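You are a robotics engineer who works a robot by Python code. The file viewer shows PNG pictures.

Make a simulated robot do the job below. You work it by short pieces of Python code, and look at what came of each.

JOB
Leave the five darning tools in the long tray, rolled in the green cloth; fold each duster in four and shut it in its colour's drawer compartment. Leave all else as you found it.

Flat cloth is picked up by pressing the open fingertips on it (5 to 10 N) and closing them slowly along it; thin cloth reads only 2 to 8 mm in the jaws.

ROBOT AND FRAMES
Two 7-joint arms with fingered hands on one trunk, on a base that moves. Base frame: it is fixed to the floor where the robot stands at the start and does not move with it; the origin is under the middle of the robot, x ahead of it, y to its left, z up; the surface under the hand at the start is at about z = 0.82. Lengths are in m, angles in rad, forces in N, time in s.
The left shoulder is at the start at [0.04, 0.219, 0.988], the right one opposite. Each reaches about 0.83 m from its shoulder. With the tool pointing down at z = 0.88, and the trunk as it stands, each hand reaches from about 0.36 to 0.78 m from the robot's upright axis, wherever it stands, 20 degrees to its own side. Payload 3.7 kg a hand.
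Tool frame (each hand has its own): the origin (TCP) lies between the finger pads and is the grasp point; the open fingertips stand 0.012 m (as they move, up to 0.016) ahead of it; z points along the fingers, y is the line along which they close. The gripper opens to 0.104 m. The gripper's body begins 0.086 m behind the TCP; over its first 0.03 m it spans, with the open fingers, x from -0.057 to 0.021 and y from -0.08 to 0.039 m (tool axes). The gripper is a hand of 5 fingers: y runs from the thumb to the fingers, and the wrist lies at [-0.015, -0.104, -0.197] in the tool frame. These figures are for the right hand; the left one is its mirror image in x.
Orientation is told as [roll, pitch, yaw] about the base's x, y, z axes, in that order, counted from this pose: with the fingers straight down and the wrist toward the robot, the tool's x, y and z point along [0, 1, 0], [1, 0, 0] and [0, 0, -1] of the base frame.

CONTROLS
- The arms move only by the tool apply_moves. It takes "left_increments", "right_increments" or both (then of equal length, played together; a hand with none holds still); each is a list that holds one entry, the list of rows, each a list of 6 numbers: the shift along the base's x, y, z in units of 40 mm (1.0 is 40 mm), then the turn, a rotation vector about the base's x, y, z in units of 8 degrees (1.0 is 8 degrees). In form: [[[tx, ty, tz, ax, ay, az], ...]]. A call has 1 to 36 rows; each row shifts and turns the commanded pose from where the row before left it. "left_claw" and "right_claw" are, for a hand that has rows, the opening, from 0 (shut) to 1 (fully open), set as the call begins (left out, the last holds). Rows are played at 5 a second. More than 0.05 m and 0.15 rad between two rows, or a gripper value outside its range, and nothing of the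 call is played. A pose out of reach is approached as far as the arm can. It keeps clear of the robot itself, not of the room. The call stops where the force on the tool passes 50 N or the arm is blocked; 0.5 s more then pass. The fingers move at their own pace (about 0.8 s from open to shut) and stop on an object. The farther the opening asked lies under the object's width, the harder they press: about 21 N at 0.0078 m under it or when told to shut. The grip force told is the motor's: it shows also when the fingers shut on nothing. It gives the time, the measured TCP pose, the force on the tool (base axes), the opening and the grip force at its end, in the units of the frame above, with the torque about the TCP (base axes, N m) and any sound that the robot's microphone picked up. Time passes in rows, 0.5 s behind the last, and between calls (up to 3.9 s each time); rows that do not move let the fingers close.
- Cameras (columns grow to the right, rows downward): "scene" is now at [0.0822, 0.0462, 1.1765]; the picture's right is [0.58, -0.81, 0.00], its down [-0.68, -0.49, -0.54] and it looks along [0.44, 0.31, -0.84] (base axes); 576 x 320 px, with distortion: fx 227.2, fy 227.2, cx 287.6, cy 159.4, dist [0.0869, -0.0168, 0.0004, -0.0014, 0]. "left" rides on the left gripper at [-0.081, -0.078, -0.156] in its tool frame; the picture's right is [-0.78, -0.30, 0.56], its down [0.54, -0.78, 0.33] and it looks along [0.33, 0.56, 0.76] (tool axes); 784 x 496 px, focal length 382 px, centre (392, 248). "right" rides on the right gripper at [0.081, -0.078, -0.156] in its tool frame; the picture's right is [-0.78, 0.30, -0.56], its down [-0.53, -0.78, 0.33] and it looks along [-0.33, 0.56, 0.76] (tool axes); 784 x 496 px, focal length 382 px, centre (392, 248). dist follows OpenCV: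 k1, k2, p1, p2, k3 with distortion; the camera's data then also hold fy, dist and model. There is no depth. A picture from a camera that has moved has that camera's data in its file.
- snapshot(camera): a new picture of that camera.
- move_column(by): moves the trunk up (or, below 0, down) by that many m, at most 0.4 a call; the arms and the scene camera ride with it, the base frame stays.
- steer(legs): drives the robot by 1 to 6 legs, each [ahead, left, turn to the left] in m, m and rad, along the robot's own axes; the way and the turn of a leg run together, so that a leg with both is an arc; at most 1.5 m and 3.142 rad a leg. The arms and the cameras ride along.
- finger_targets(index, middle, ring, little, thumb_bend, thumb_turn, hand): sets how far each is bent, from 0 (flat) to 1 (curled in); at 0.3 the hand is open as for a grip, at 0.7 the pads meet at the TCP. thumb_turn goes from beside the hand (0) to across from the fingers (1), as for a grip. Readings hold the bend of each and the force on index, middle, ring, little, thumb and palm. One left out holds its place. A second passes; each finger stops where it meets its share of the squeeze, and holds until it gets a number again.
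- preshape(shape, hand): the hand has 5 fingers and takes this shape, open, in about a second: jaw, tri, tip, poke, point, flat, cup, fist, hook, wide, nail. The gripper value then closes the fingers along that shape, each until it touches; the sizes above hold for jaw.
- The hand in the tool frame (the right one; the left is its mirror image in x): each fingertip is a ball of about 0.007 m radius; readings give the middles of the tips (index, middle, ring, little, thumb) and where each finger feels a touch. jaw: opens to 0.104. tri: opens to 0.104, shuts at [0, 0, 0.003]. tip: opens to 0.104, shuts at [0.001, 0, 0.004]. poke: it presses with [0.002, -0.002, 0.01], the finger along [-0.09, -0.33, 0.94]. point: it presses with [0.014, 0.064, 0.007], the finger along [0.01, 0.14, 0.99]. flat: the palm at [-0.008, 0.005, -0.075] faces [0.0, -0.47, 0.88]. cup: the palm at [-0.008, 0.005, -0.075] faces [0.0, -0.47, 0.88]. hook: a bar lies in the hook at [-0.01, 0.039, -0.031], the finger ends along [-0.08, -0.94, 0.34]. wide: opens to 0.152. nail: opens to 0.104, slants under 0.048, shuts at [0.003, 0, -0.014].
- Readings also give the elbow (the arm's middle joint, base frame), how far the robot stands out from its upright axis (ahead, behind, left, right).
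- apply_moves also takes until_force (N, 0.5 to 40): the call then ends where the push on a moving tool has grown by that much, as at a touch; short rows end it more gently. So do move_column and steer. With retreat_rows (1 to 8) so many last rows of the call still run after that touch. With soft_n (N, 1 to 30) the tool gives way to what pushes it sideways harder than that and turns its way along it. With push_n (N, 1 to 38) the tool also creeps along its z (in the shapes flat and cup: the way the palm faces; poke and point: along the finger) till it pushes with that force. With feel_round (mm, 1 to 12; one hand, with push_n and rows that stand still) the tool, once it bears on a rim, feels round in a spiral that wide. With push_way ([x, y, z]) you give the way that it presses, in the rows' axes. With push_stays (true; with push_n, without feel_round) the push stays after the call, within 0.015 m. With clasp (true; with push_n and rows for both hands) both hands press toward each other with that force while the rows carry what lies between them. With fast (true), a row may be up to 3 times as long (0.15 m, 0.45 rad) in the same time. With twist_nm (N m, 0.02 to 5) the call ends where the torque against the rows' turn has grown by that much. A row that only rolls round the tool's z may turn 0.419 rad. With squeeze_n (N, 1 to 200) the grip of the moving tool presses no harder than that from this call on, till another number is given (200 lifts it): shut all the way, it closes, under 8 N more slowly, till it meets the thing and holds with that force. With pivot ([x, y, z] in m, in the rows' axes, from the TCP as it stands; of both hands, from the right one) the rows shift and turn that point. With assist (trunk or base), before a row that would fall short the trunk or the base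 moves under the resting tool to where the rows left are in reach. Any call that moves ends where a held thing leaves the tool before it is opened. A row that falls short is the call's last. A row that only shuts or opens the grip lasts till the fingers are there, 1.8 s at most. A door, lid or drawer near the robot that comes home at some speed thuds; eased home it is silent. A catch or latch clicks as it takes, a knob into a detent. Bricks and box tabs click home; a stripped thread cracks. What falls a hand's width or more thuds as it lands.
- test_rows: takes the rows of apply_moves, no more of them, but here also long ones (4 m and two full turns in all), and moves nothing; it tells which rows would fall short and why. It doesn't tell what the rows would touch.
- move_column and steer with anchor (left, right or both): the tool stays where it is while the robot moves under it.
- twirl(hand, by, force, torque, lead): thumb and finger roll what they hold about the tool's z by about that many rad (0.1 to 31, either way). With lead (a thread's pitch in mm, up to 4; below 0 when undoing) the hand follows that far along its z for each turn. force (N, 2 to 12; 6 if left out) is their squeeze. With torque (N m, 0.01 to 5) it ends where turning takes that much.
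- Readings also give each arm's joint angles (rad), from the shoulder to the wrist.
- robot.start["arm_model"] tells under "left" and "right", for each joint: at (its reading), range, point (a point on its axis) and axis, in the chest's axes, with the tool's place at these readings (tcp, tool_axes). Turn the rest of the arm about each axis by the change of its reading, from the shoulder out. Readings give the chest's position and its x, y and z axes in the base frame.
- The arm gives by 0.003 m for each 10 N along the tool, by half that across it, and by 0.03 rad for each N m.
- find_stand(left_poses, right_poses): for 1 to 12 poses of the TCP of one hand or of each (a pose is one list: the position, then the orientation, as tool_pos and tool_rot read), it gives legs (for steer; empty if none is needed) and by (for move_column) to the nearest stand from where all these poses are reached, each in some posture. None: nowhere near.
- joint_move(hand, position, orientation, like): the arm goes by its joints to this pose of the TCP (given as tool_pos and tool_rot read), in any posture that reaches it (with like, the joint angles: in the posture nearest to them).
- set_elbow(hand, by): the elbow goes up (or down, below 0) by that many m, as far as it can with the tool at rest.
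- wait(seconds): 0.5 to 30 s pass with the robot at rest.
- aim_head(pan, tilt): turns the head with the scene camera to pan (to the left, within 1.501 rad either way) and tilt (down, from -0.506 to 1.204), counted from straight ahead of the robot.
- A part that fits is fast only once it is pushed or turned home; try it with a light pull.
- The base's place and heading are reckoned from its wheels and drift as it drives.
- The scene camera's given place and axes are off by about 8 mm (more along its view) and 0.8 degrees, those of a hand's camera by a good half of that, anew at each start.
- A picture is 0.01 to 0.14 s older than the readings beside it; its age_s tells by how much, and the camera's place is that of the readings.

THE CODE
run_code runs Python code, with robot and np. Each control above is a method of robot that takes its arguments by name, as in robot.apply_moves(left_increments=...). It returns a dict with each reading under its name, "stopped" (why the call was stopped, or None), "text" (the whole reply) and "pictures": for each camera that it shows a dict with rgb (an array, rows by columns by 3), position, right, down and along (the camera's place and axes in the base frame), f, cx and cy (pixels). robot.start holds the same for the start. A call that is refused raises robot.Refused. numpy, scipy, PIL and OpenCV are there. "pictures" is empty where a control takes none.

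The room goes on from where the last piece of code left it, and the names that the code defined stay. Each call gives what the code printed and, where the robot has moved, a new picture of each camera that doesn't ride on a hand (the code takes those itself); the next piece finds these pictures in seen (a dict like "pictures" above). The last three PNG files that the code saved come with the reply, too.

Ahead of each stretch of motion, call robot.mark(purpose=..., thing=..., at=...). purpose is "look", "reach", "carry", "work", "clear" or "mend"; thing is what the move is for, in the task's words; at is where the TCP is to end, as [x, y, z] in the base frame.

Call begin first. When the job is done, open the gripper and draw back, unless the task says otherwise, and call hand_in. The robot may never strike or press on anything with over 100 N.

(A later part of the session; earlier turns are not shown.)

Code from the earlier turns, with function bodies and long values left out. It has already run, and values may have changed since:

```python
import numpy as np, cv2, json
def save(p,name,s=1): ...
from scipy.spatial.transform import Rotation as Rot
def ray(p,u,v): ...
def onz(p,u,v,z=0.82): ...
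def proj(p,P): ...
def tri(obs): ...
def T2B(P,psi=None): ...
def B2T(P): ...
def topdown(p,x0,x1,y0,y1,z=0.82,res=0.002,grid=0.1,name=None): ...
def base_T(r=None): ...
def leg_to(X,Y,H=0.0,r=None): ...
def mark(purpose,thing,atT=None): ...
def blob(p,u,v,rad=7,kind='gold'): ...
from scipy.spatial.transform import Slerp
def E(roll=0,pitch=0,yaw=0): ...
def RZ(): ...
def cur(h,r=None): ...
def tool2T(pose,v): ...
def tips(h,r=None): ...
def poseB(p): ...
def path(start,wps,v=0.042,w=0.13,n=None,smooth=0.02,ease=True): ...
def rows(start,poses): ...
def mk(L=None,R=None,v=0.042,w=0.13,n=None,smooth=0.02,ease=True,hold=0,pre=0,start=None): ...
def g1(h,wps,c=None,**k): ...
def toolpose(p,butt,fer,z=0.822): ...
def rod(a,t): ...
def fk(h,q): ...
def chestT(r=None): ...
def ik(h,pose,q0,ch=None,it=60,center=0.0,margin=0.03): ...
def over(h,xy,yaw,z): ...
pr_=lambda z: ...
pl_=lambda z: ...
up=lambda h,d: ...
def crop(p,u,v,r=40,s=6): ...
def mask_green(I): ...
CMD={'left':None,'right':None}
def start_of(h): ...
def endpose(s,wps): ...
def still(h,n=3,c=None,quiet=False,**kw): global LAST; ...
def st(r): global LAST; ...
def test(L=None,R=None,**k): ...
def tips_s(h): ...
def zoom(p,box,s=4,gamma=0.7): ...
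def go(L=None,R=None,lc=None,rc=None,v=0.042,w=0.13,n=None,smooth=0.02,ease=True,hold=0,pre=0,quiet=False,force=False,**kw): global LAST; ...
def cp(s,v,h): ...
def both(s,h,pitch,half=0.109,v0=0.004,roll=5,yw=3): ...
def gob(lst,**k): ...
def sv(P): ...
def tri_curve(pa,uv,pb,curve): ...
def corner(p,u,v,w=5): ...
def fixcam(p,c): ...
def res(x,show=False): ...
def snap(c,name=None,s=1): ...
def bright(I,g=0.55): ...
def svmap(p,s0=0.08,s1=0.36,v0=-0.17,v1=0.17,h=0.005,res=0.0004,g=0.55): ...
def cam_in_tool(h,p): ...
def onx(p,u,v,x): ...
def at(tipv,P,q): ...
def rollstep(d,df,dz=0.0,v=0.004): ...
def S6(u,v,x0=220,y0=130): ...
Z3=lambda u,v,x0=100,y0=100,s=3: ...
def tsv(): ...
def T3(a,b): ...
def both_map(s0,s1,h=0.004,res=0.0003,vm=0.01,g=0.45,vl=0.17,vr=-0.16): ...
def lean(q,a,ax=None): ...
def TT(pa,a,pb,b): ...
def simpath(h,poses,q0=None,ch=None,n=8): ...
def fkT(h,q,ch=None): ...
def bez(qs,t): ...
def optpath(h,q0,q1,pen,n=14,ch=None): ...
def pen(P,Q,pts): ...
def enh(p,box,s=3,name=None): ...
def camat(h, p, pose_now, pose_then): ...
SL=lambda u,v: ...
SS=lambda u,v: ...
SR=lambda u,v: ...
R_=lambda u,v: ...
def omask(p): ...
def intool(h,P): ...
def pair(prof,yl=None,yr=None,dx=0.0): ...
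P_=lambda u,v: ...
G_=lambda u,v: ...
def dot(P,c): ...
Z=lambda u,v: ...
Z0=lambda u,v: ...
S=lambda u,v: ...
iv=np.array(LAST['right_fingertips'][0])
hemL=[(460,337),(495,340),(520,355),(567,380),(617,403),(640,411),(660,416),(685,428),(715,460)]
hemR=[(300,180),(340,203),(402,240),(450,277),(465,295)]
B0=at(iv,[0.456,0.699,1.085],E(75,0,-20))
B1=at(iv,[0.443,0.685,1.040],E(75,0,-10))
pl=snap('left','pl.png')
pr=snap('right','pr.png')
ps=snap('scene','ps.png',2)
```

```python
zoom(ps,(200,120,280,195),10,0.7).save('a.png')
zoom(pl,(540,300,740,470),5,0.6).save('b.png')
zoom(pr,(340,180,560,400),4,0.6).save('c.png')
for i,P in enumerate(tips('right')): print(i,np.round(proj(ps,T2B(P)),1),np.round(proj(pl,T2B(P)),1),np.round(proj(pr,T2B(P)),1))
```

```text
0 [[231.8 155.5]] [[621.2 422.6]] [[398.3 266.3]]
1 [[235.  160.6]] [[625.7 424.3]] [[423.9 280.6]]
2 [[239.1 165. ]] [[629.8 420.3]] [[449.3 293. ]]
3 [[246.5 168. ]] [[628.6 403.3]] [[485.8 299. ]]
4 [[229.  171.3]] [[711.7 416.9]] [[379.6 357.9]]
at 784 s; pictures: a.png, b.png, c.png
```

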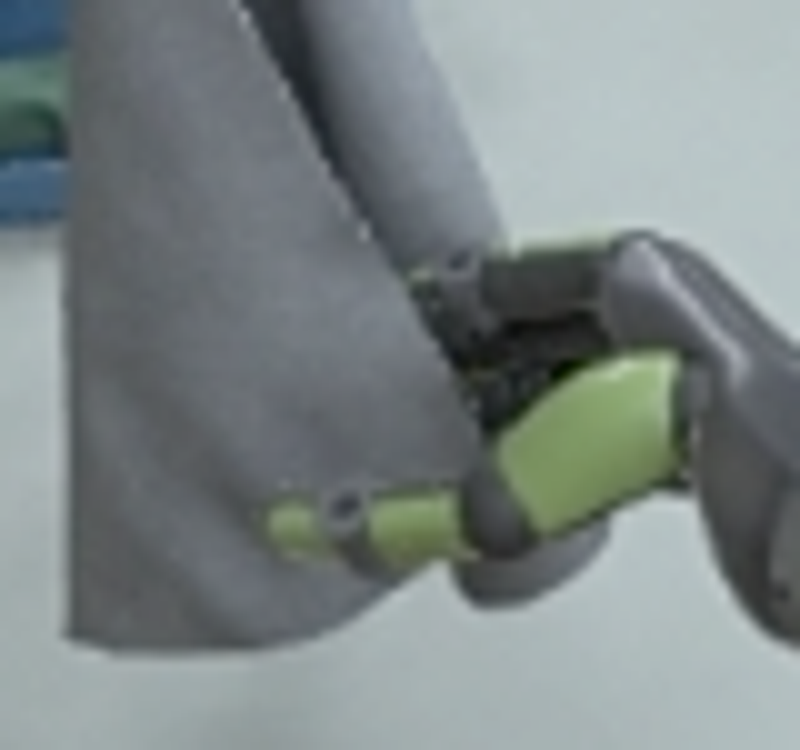

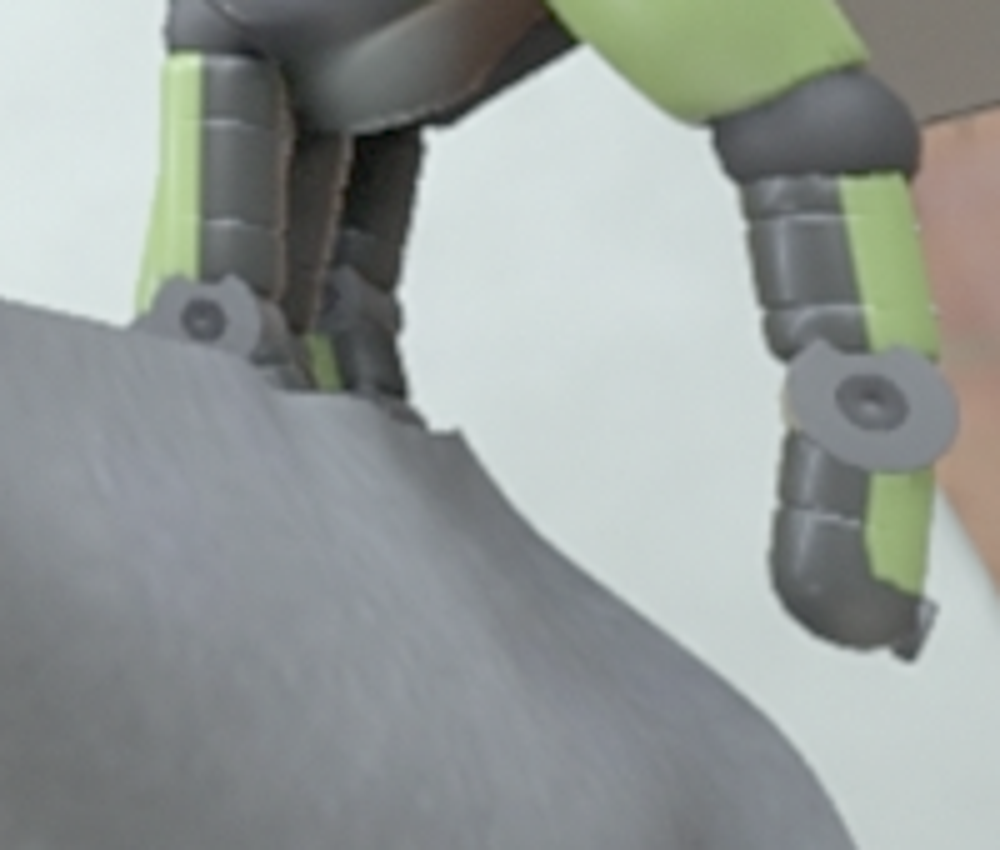

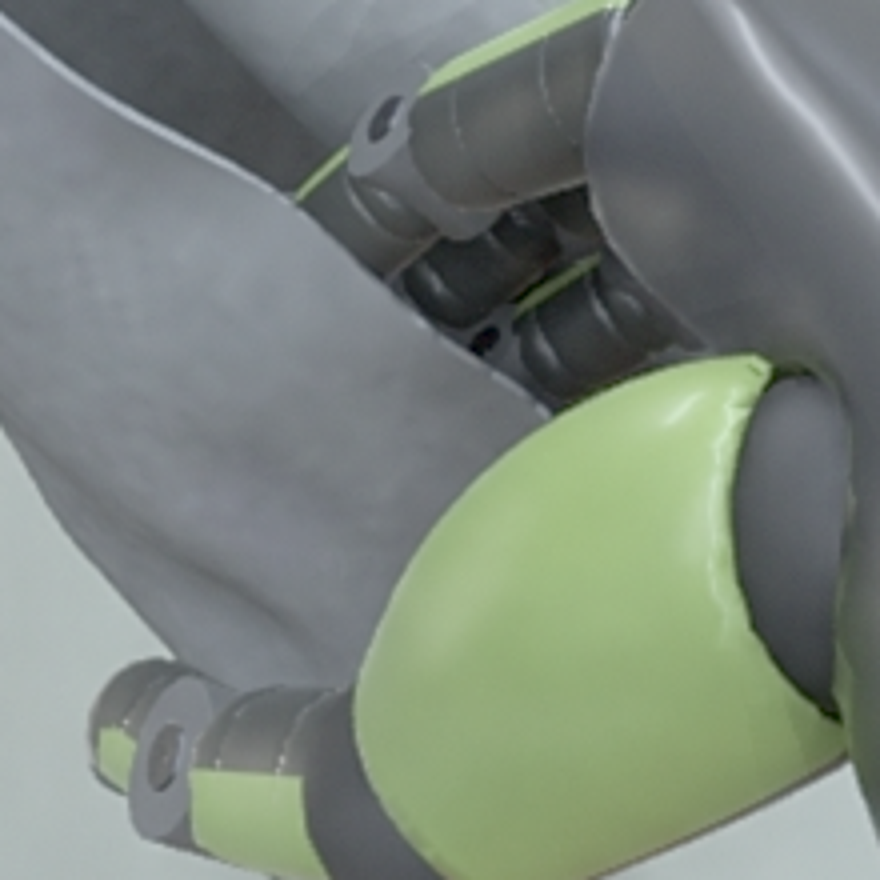

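```python
hemR=[(380,211),(414,230),(437,250),(457,268),(477.5,284),(500,301),(525,320)]
for uv in [(570,366),(590,374),(596,378.5),(612,380),(625,386),(632,386.4)]:
    P,e=tri_curve(pl,uv,pr,hemR); print(uv,np.round(P,4),e,np.round(intool('right',P),4),np.round(proj(ps,T2B(P)),1),np.round(proj(pr,T2B(P)),1))
botS=[(250,167),(243,177),(236,182),(228,185),(207,184)]
for uv in [(645,404),(665,422),(690,442),(705,460)]:
    P,e=tri_curve(pl,uv,ps,botS); print(uv,np.round(P,4),e,np.round(intool('right',P),4))
```

```text
(570, 366) [0.4472 0.663  1.0766] 0.0078 [ 0.0397  0.0334 -0.0248] [[238.4 139.7]] [[384.1 194.6]]
(590, 374) [0.442  0.6658 1.0741] 0.0015 [ 0.0376  0.0278 -0.0223] [[237.3 142. ]] [[380.9 207.9]]
(596, 378.5) [0.4418 0.665  1.0671] 0.0 [ 0.0307  0.0278 -0.0212] [[238.  144.5]] [[391.2 217.3]]
(612, 380) [0.4369 0.6548 1.039 ] 0.0 [ 0.0007  0.025  -0.0244] [[244.  154.7]] [[441.  253.6]]
(625, 386) [0.4338 0.6484 1.0119] 0.0 [-0.0272  0.0232 -0.0239] [[248.  163.8]] [[479.7 285.7]]
(632, 386.4) [0.431  0.6434 0.9979] 0.0 [-0.0422  0.0214 -0.0255] [[250.7 168.5]] [[501.6 302.3]]
(645, 404) [0.4282 0.6551 0.9896] 0.0 [-0.0474  0.0167 -0.0127]
(665, 422) [0.4212 0.6668 0.9792] 0.0 [-0.0548  0.008   0.    ]
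(690, 442) [0.4117 0.6819 0.9757] 0.0001 [-0.0548 -0.0039  0.0138]
(705, 460) [0.4081 0.6943 0.9746] 0.0001 [-0.053  -0.0096  0.0253]
at 784 s; pictures: none, as the robot has not moved
```

```python
p,q=start_of('right')
P=tool2T((p,q),[-0.023,0.0,-0.010]); print(p,P)
mark('reach','grey duster, second corner',P)
r=go(R=[(P,q)],v=0.010,hold=1)
pl=snap('left','pl.png'); pr=snap('right','pr.png'); ps=snap('scene','ps.png',2)
zoom(ps,(210,130,290,205),10,0.7).save('a.png')
zoom(pl,(540,300,740,470),5,0.6).save('b.png')
zoom(pr,(340,180,560,400),4,0.6).save('c.png')
```

```text
[0.4178 0.6833 1.0354] [0.4151 0.668  1.0158]
t=786.6 stop=None
 l T[0.4947 0.6892 1.2255] e[  0.2 -21.8 -79.9] F[-0.1  0.   0. ] w=0.0000 g=8.0 ff=[0.0, 0.0, 0.0, 0.0, 0.1, 0.0]
 r T[0.4137 0.6682 1.0125] e[74.9  0.5 -9.7] F[-0.7 -0.   0. ] w=0.0361 g=0.0 ff=[0.0, 0.0, 0.0, 0.0, 0.0, 0.1]
at 787 s; pictures: scene, a.png, b.png, c.png
```

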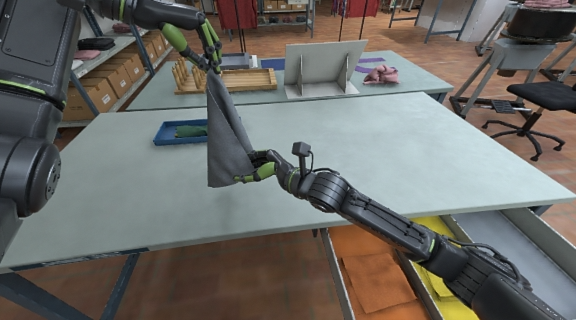

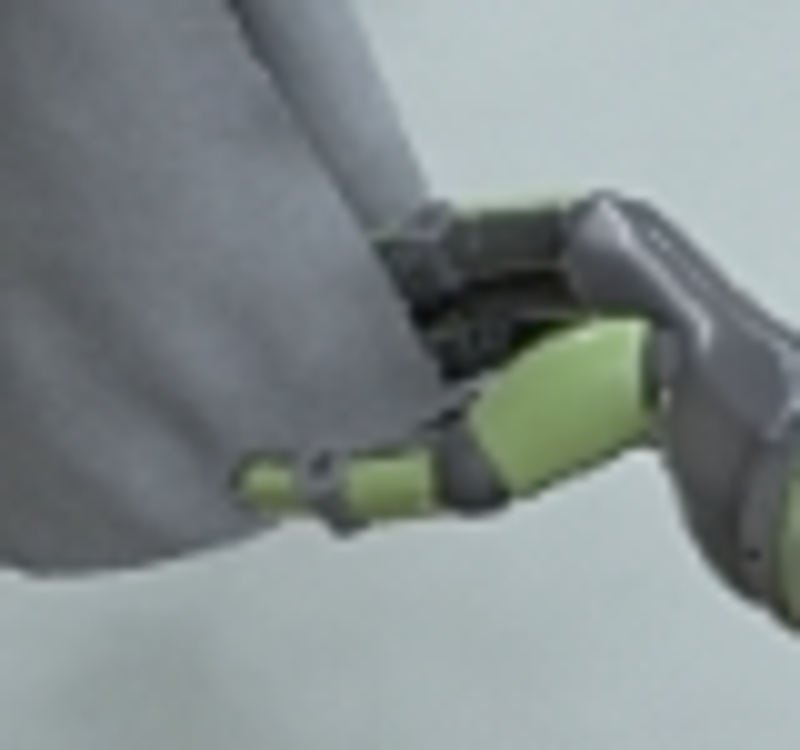

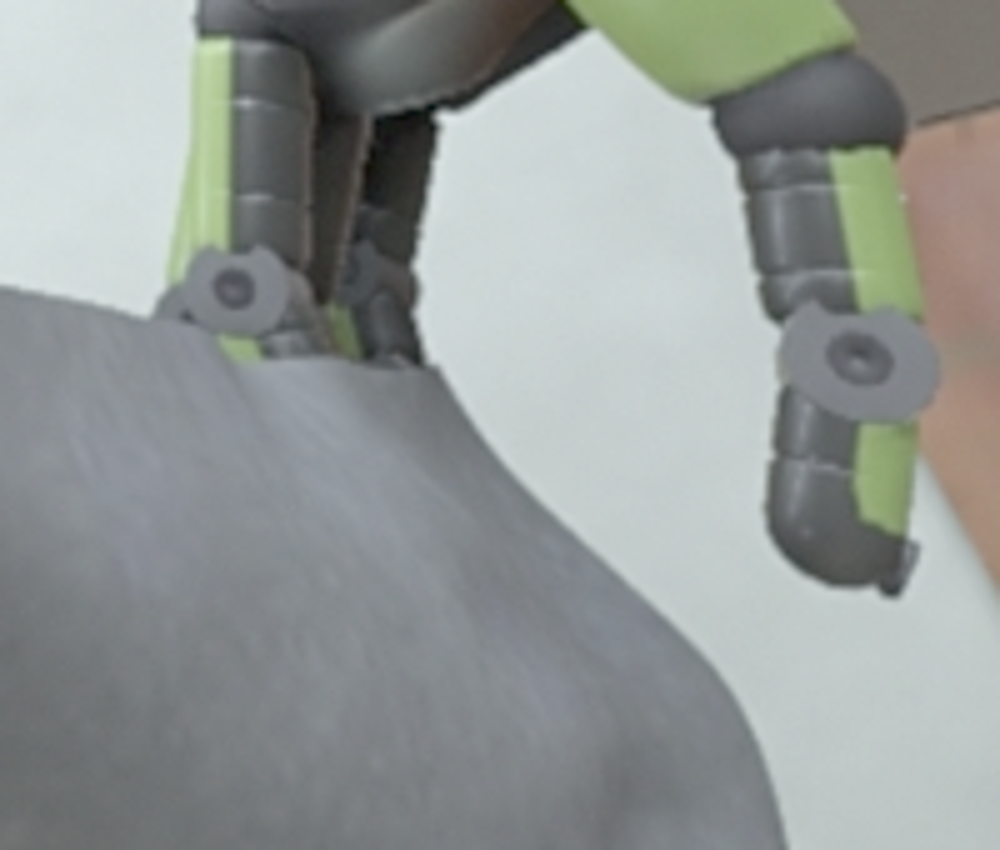

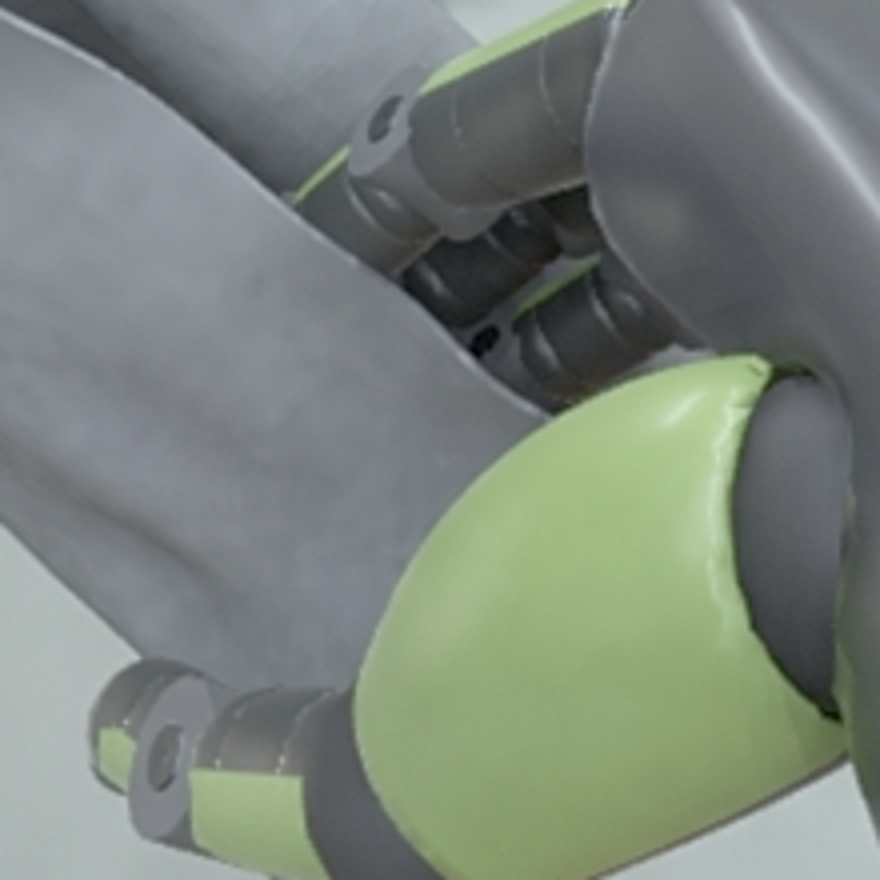

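```python
hemR=[(380,205),(414,230),(440,251),(457,268),(477.5,284),(500,301),(525,320)]
for uv in [(592,372),(605,371),(616,373.5),(627.6,374)]:
    P,e=tri_curve(pl,uv,pr,hemR); print(uv,np.round(P,4),e,np.round(intool('right',P),4),np.round(proj(ps,T2B(P)),1),np.round(proj(pr,T2B(P)),1))
P,e=TT(pl,(627.6,374),ps,(254.5,168.8)); print(P,e,intool('right',P))
```

```text
(592, 372) [0.4455 0.6542 1.0539] 0.0 [ 0.0381  0.0334 -0.019 ] [[243.4 147.6]] [[380. 205.]]
(605, 371) [0.4403 0.6454 1.0336] 0.0 [ 0.016   0.0299 -0.0229] [[248.1 155.3]] [[417.8 233. ]]
(616, 373.5) [0.4363 0.64   1.0151] 0.0 [-0.0035  0.0271 -0.0239] [[251.2 161.9]] [[447.  258.1]]
(627.6, 374) [0.4309 0.6333 0.9961] 0.0 [-0.0238  0.023  -0.0262] [[254.8 168.7]] [[477.7 284.2]]
[0.4307 0.6337 0.9963] 0.0004 [-0.0235  0.0228 -0.0259]
at 787 s; pictures: none, as the robot has not moved
```

```python
p,q=start_of('right')
P=tool2T((p,q),[-0.005,0.004,-0.010]); print(p,P)
mark('reach','grey duster, second corner',P)
r=go(R=[(P,q)],v=0.010,hold=1)
pl=snap('left','pl.png'); pr=snap('right','pr.png'); ps=snap('scene','ps.png',2)
zoom(ps,(210,130,290,205),10,0.7).save('a.png')
zoom(pl,(540,300,740,470),5,0.6).save('b.png')
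zoom(pr,(340,180,560,400),4,0.6).save('c.png')
```

```text
[0.4151 0.668  1.0158] [0.4172 0.6565 1.0135]
t=788.8 stop=None
 l T[0.4946 0.6891 1.2255] e[  0.2 -21.8 -79.9] F[-0.6  0.4 -0.6] w=0.0000 g=7.5 ff=[0.0, 0.0, 0.0, 0.0, 0.0, 0.1]
 r T[0.415  0.6566 1.0111] e[74.9  0.5 -9.9] F[-0.3  0.5 -0.6] w=0.0361 g=0.0 ff=[0.0, 0.0, 0.0, 0.1, 0.0, 0.1]
at 789 s; pictures: scene, a.png, b.png, c.png
```

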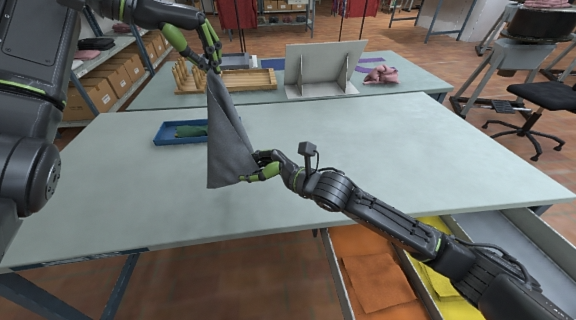

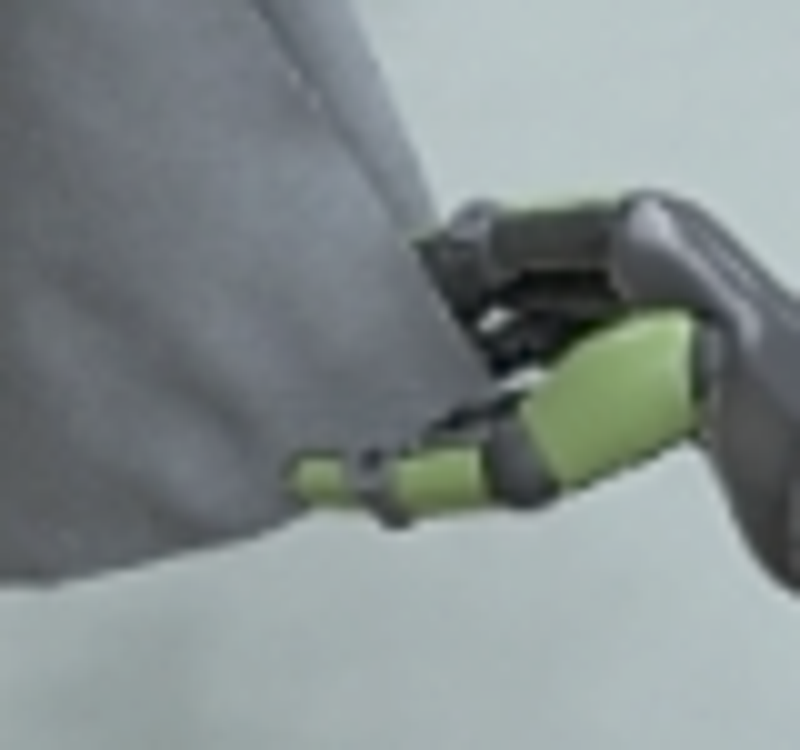

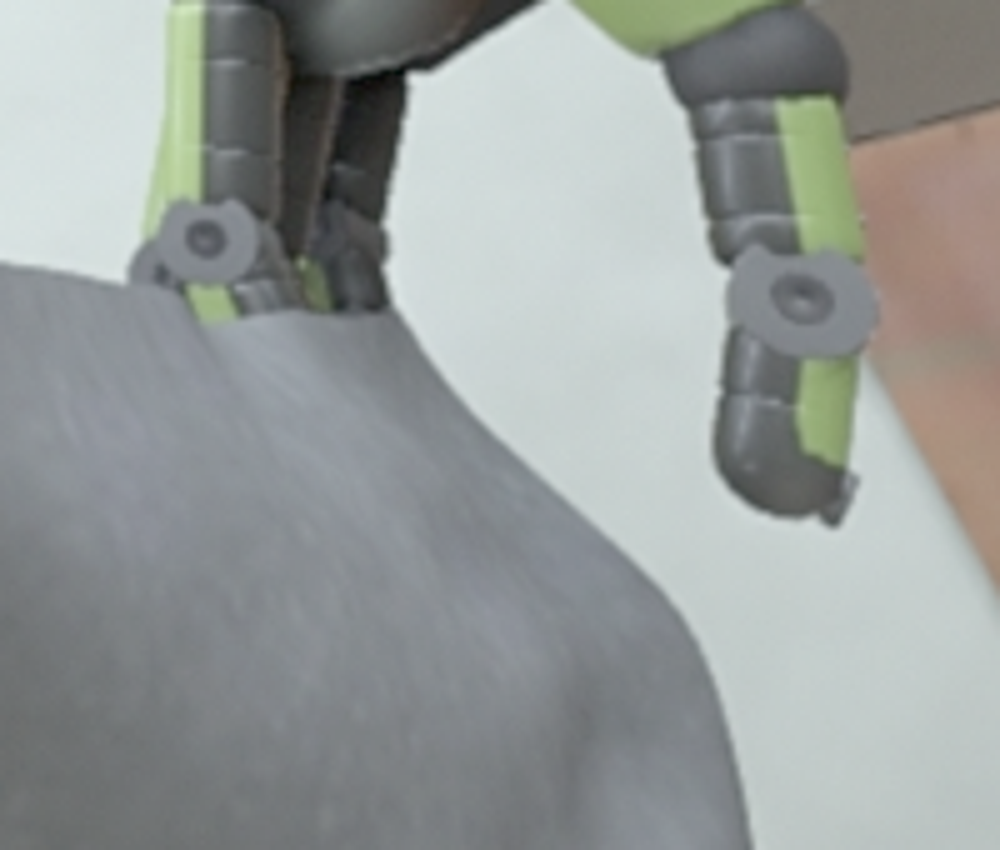

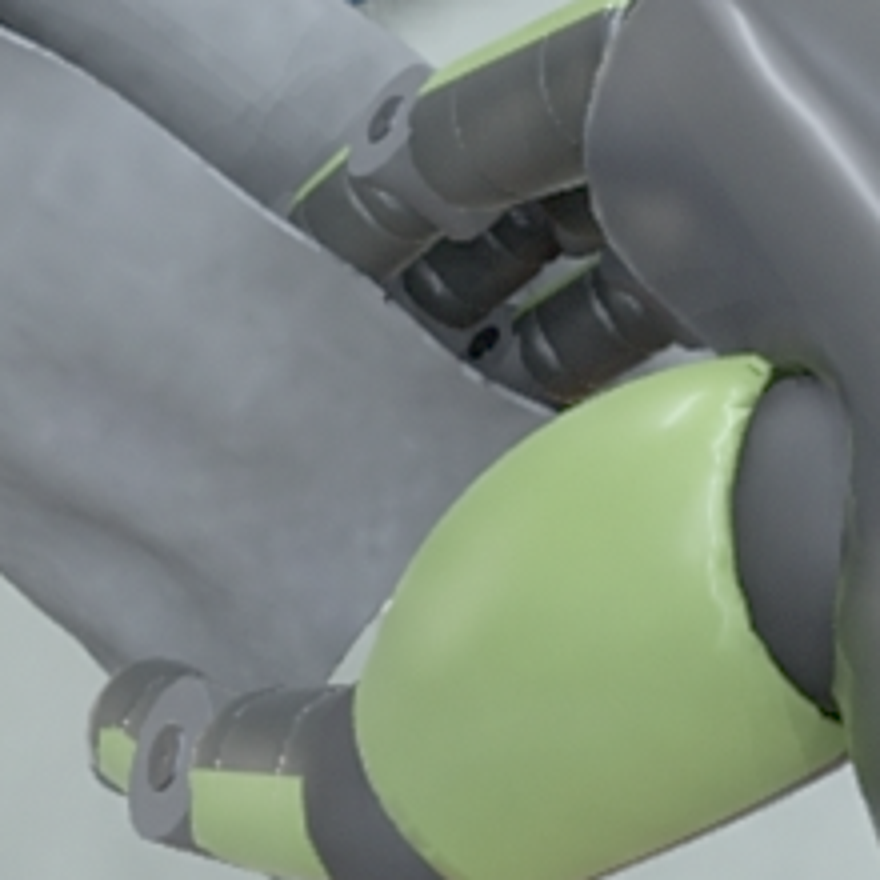

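```python
mark('reach','grey duster, second corner',cur('right')[0])
r=still('right',6,c=0,squeeze_n=7.6)
pl=snap('left','pl.png'); pr=snap('right','pr.png'); ps=snap('scene','ps.png',2)
print(np.linalg.norm(cur('left')[0]-cur('right')[0]))
print(r['right_joint angles'],r['left_joint angles'])
```

```text
t=792.0 stop=None
 l T[0.4946 0.6891 1.2254] e[  0.2 -21.8 -79.9] F[-0.   0.  -0.3] w=0.0000 g=7.6 ff=[0.0, 0.0, 0.1, 0.1, 0.0, 0.0]
 r T[0.415  0.6567 1.0112] e[74.9  0.5 -9.9] F[ 0.1 -0.1  0.2] w=0.0001 g=7.7 ff=[0.0, 0.0, 0.0, 0.0, 0.0, 0.0]
0.2308198431677831
[0.698, 0.56, -0.876, 1.941, 0.447, -0.607, 1.874] [1.625, 0.201, -0.527, 0.724, 1.581, -1.623, -0.82]
at 793 s; pictures: scene, pl.png, pr.png, ps.png
```

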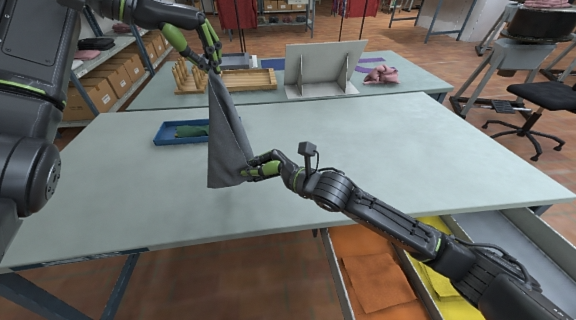

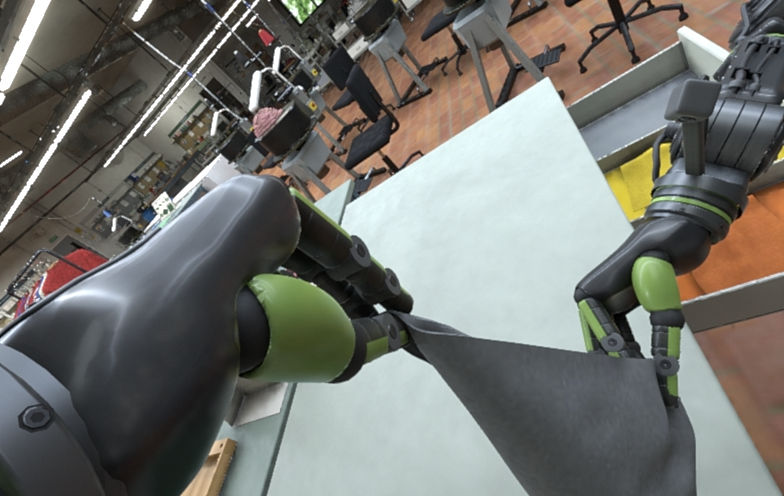

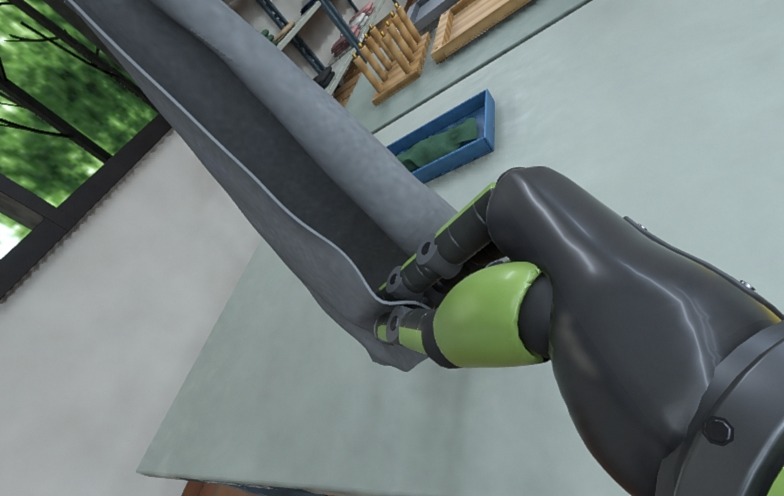

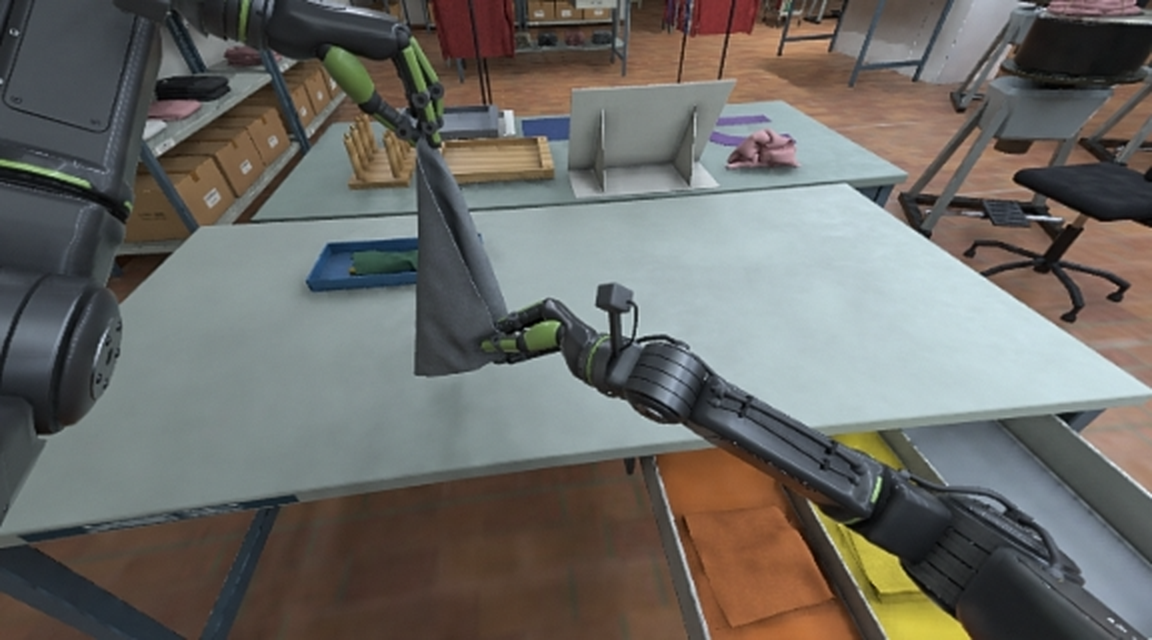

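```python
pL0,qL0=cur('left'); pR0,qR0=cur('right')
def sweep(N=5,Xc=0.44,Yc=0.62,zc=1.135,sep=0.226):
    c0=(pL0+pR0)/2; d0=pL0-pR0; s0_=np.linalg.norm(d0); d0=d0/s0_
    c1=np.array([Xc,Yc,zc]); d1=np.array([0,1.,0])
    om=np.arccos(d0@d1); Ls=[];Rs=[]
    SLq=Slerp([0,1],Rot.concatenate([qL0,E(-15,-12,0)])); SRq=Slerp([0,1],Rot.concatenate([qR0,E(15,-12,0)]))
    for t in np.linspace(0,1,N+1)[1:]:
        d=(np.sin((1-t)*om)*d0+np.sin(t*om)*d1)/np.sin(om); s=s0_+(sep-s0_)*min(1,2*t)
        c=c0+(c1-c0)*t; c[2]+=0.015*np.sin(np.pi*t)
        Ls.append((c+d*s/2,SLq(t))); Rs.append((c-d*s/2,SRq(t)))
    return Ls,Rs
Ls,Rs=sweep()
print(simpath('left',Ls)); print(simpath('right',Rs))
a=mk(Ls,Rs,n=16)
print('\n'.join(l for l in robot.test_rows(**a)['text'].split('\n') if 'fingertips' not in l)[:1500])
```

```text
[0.488 0.71  1.228] [ 1.56  0.37 -0.66  1.04  1.61 -1.46 -0.45] 0.0 elbow [0.23 0.95 1.18]
[0.479 0.726 1.22 ] [ 1.52  0.52 -0.75  1.31  1.52 -1.33 -0.08] 0.0 elbow [0.21 0.99 1.17]
[0.467 0.736 1.2  ] [ 1.51  0.64 -0.85  1.54  1.37 -1.27  0.32] 0.0 elbow [0.19 1.02 1.17]
[0.454 0.739 1.17 ] [ 1.51  0.7  -0.96  1.73  1.18 -1.29  0.74] 0.0 elbow [0.18 1.04 1.17]
[0.44  0.733 1.135] [ 1.54  0.7  -1.1   1.87  1.01 -1.41  1.15] 0.0 elbow [0.18 1.04 1.17]
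[ 1.5374  0.6992 -1.1023  1.8687  1.0093 -1.4052  1.1518]
[0.416 0.615 1.033] [ 0.84  0.69 -0.89  2.01  0.64 -0.78  1.72] 0.0 elbow [0.13 0.22 1.01]
[0.419 0.578 1.059] [ 1.01  0.77 -0.91  2.03  0.81 -0.95  1.56] 0.0 elbow [0.14 0.2  1.05]
[0.425 0.546 1.085] [ 1.19  0.8  -0.94  2.01  0.93 -1.12  1.4 ] 0.0 elbow [0.15 0.19 1.09]
[0.432 0.522 1.111] [ 1.36  0.78 -1.    1.95  1.   -1.27  1.25] 0.0 elbow [0.16 0.2  1.13]
[0.44  0.507 1.135] [ 1.55  0.74 -1.11  1.88  1.03 -1.39  1.13] 0.0 elbow [0.17 0.21 1.17]
[ 1.5459  0.7425 -1.11    1.8766  1.0332 -1.3873  1.1329]
every row is in reach
at 793 s; pictures: scene
```

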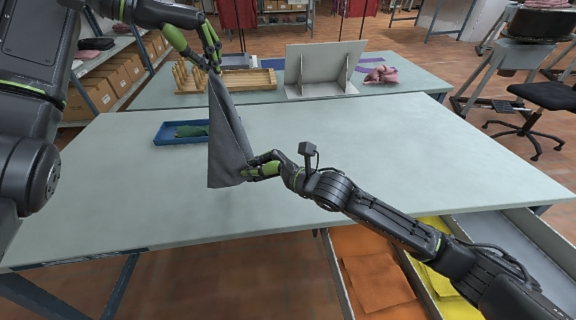

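```python
Ls,Rs=sweep(N=8,sep=0.224)
a=mk(Ls,Rs,n=16)
def seps(a):
    l=T2B(cur('left')[0])+np.cumsum(np.array(a['left_increments'][0])[:,:3]*0.04,0); r_=T2B(cur('right')[0])+np.cumsum(np.array(a['right_increments'][0])[:,:3]*0.04,0)
    return np.round(np.linalg.norm(l-r_,axis=1),3)
s=seps(a); print(s)
if s.max()<0.235:
    CMD['left']=None; CMD['right']=None
    mark('work','grey duster, spread it between both hands',Rs[-1][0])
    r=go(Ls,Rs,n=16,hold=2)
    pl=snap('left','pl.png'); pr=snap('right','pr.png'); ps=snap('scene','ps.png',2)
```

```text
[0.23  0.229 0.228 0.227 0.226 0.225 0.224 0.224 0.223 0.223 0.223 0.223 0.223 0.223 0.224 0.224]
t=796.5 stop=None
 l T[0.4384 0.7334 1.1368] e[-15.  -12.1  -0. ] F[-0.2  0.2 -0.3] w=0.0000 g=7.2 ff=[0.0, 0.0, 0.1, 0.0, 0.0, 0.0]
 r T[0.4404 0.5094 1.1354] e[ 15.  -12.2   0.1] F[ 0.4  0.1 -0.1] w=0.0001 g=7.8 ff=[0.0, 0.0, 0.0, 0.1, 0.0, 0.1]
at 797 s; pictures: scene, pl.png, pr.png, ps.png
```

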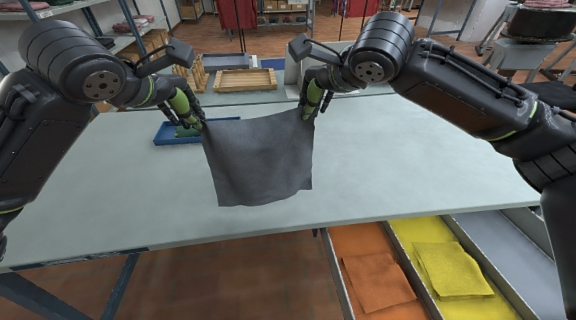

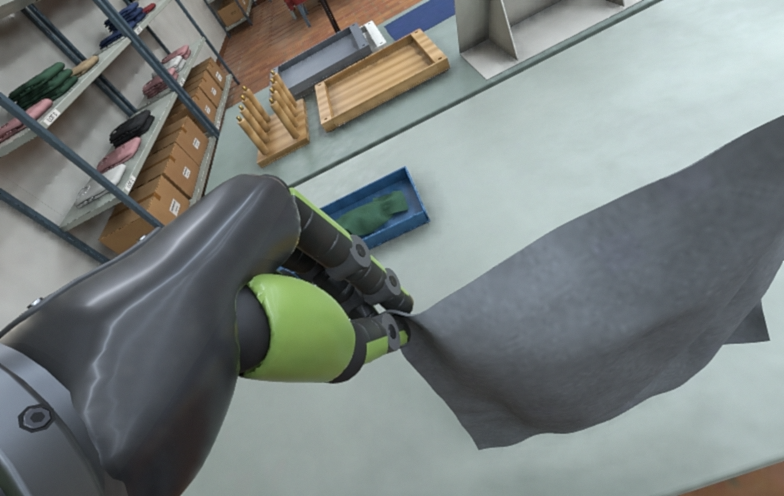

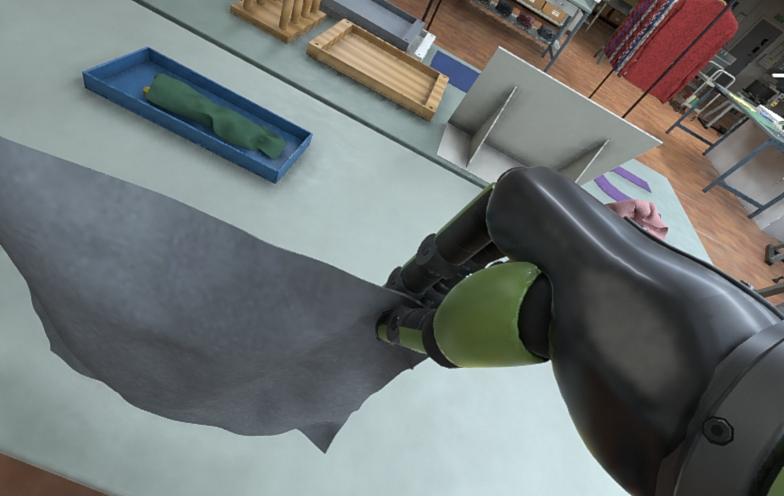

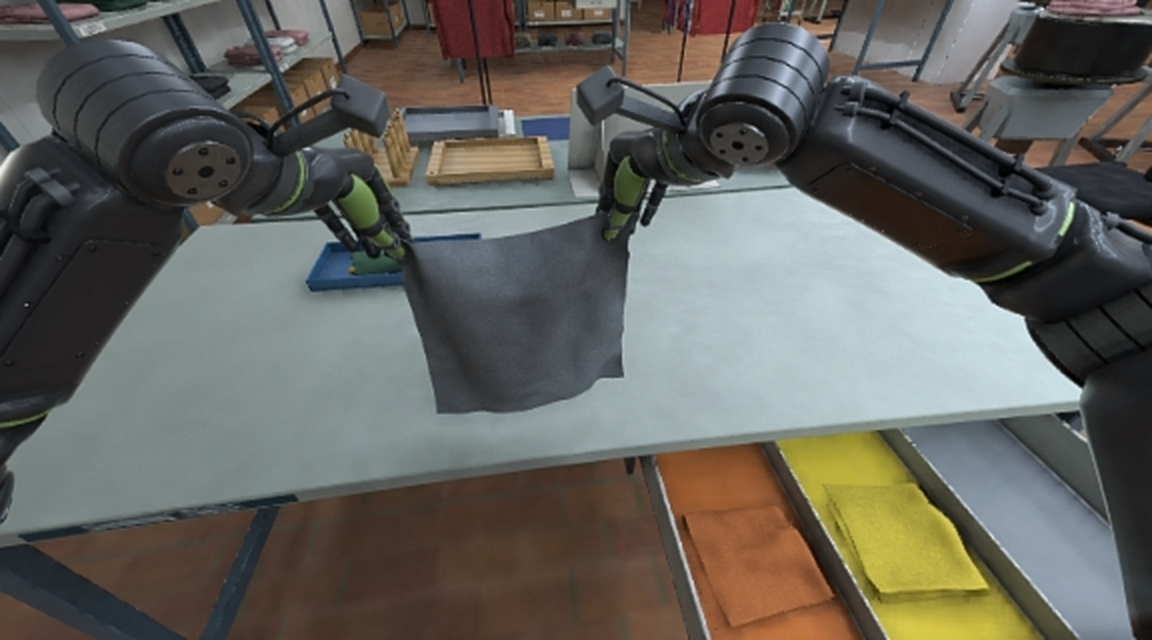

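```python
print('BL',TT(pl,(478,449),pr,(51,349)),TT(pl,(478,449),ps,(218.5,206.5)))
print('BR',TT(pl,(769,340),pr,(325,453)),TT(ps,(311.5,188),pr,(325,453)))
topR=[(0,137),(60,160),(120,181),(185,199),(255,238),(320,263),(385,286),(420,303)]
for uv in [(415,316),(470,284),(540,239),(590,210),(640,186),(700,162),(740,140),(783,116)]:
    print(uv,tri_curve(pl,uv,pr,topR))
botR=[(51,349),(75,372),(100,382),(140,408),(200,428),(250,436),(297,430),(325,453)]
for uv in [(510,442),(545,434),(590,428),(640,401),(690,378),(722,345)]:
    print('b',uv,tri_curve(pl,uv,pr,botR))
zoom(ps,(180,90,340,220),6,0.7).save('a.png')
zoom(pl,(360,270,480,380),7,0.6).save('b.png')
zoom(pr,(340,250,480,390),6,0.6).save('c.png')
```

```text
BL (array([0.4507, 0.7512, 0.8486]), np.float64(0.0009)) (array([0.4544, 0.7522, 0.839 ]), np.float64(0.0003))
BR (array([0.4406, 0.4746, 0.8805]), np.float64(0.0033)) (array([0.4425, 0.4761, 0.886 ]), np.float64(0.0008))
(415, 316) (array([0.4536, 0.7239, 1.1088]), 0.0017)
(470, 284) (array([0.4339, 0.6893, 1.1387]), 0.0)
(540, 239) (array([0.4496, 0.6481, 1.1272]), 0.0)
(590, 210) (array([0.4422, 0.6261, 1.1406]), 0.0)
(640, 186) (array([0.428 , 0.614 , 1.1588]), 0.0)
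(700, 162) (array([0.411 , 0.6073, 1.1783]), 0.0)
(740, 140) (array([0.4421, 0.5585, 1.141 ]), 0.0)
(783, 116) (array([0.4427, 0.5402, 1.1427]), 0.0)
b (510, 442) (array([0.4287, 0.7142, 0.914 ]), 0.0)
b (545, 434) (array([0.4134, 0.6853, 0.9564]), 0.0)
b (590, 428) (array([0.4197, 0.6477, 0.9006]), 0.0)
b (640, 401) (array([0.384 , 0.639 , 1.0611]), 0.0)
b (690, 378) (array([0.3747, 0.6276, 1.102 ]), 0.0)
b (722, 345) (array([0.4378, 0.5224, 0.9128]), 0.0)
at 797 s; pictures: a.png, b.png, c.png
```

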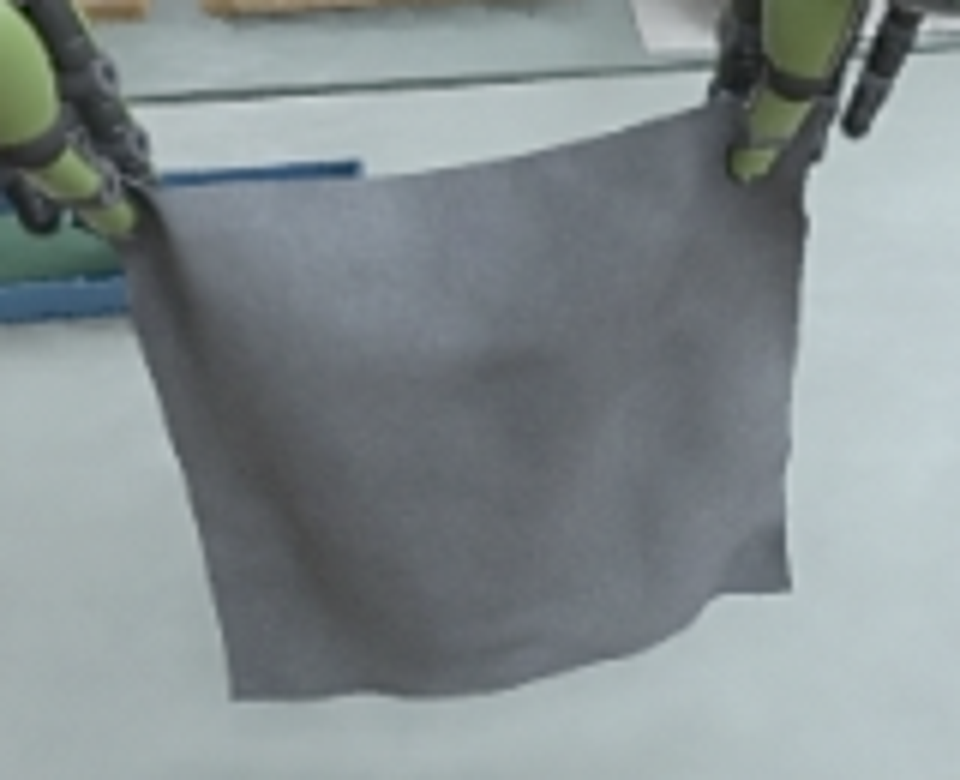

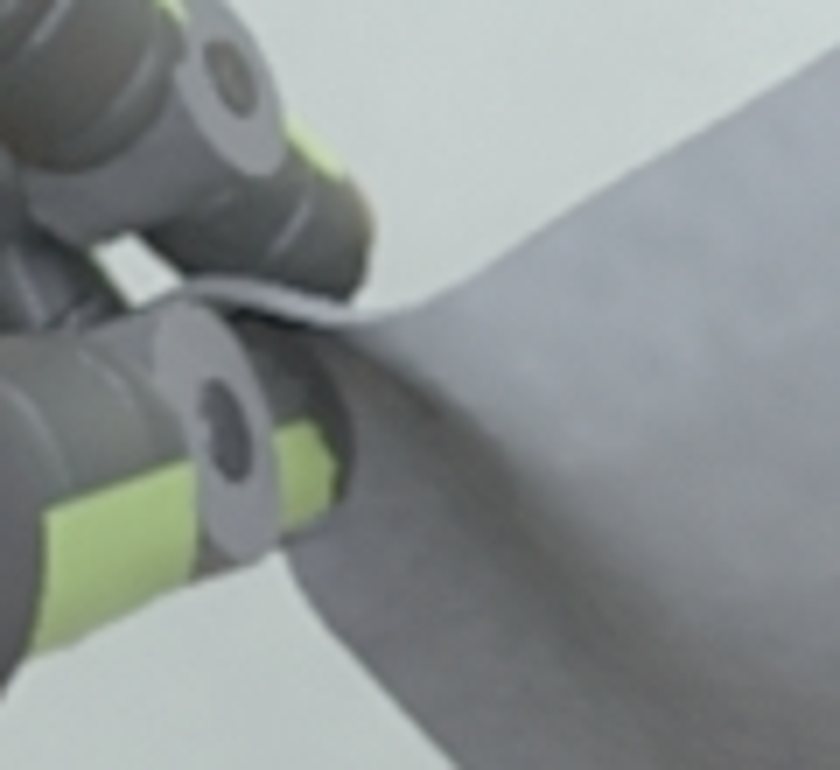

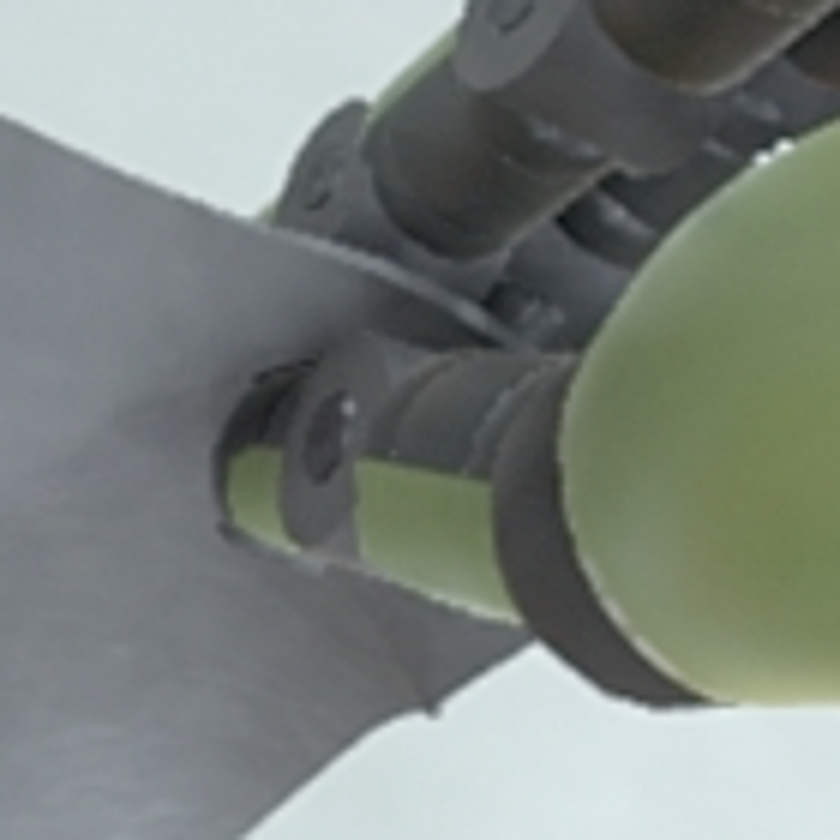

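```python
Lw=[(np.array([0.44,0.740,1.137]),E(-15,-12,0)),(np.array([0.44,0.756,1.137]),E(-15,-12,0))]
Rw=[(np.array([0.44,0.504,1.107]),E(15,-12,0)),(np.array([0.44,0.486,1.107]),E(15,-12,0))]
mark('work','grey duster, draw the top hem taut',Rw[-1][0])
r=go(Lw[:1],Rw[:1],n=3,quiet=True)
r=go(Lw[1:],Rw[1:],n=8,ease=False,until_force=1.7)
print(r['stopped']); print(np.linalg.norm(cur('left')[0]-cur('right')[0]))
pl=snap('left','pl.png'); pr=snap('right','pr.png'); ps=snap('scene','ps.png',2)
```

```text
!! left off target by [-0.0011 -0.0084 -0.0012]
!! right off target by [ 0.0009  0.0103 -0.0018]
t=800.2 stop=stopped in row 6 (left hand): the force on the tool changed by as much as was asked; the commanded pose now lies on the row's line, as far along as the tool got
 l T[0.4389 0.7476 1.1358] e[-14.8 -12.   -0.1] F[-0.2 -0.5 -0.6] w=0.0000 g=7.3 ff=[0.1, 0.0, 0.0, 0.0, 0.0, 0.0]
 r T[0.4409 0.4963 1.1052] e[ 15.2 -12.2   0.1] F[ 0.9  1.8 -0.3] w=0.0001 g=7.5 ff=[0.0, 0.0, 0.1, 0.1, 0.1, 0.0]
 stopped in row 6 (left hand): the force on the tool changed by as much as was asked; the commanded pose now lies on the row's line, as far along as the tool got
stopped in row 6 (left hand): the force on the tool changed by as much as was asked; the commanded pose now lies on the row's line, as far along as the tool got
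0.25314227225021113
at 801 s; pictures: scene, pl.png, pr.png, ps.png
```

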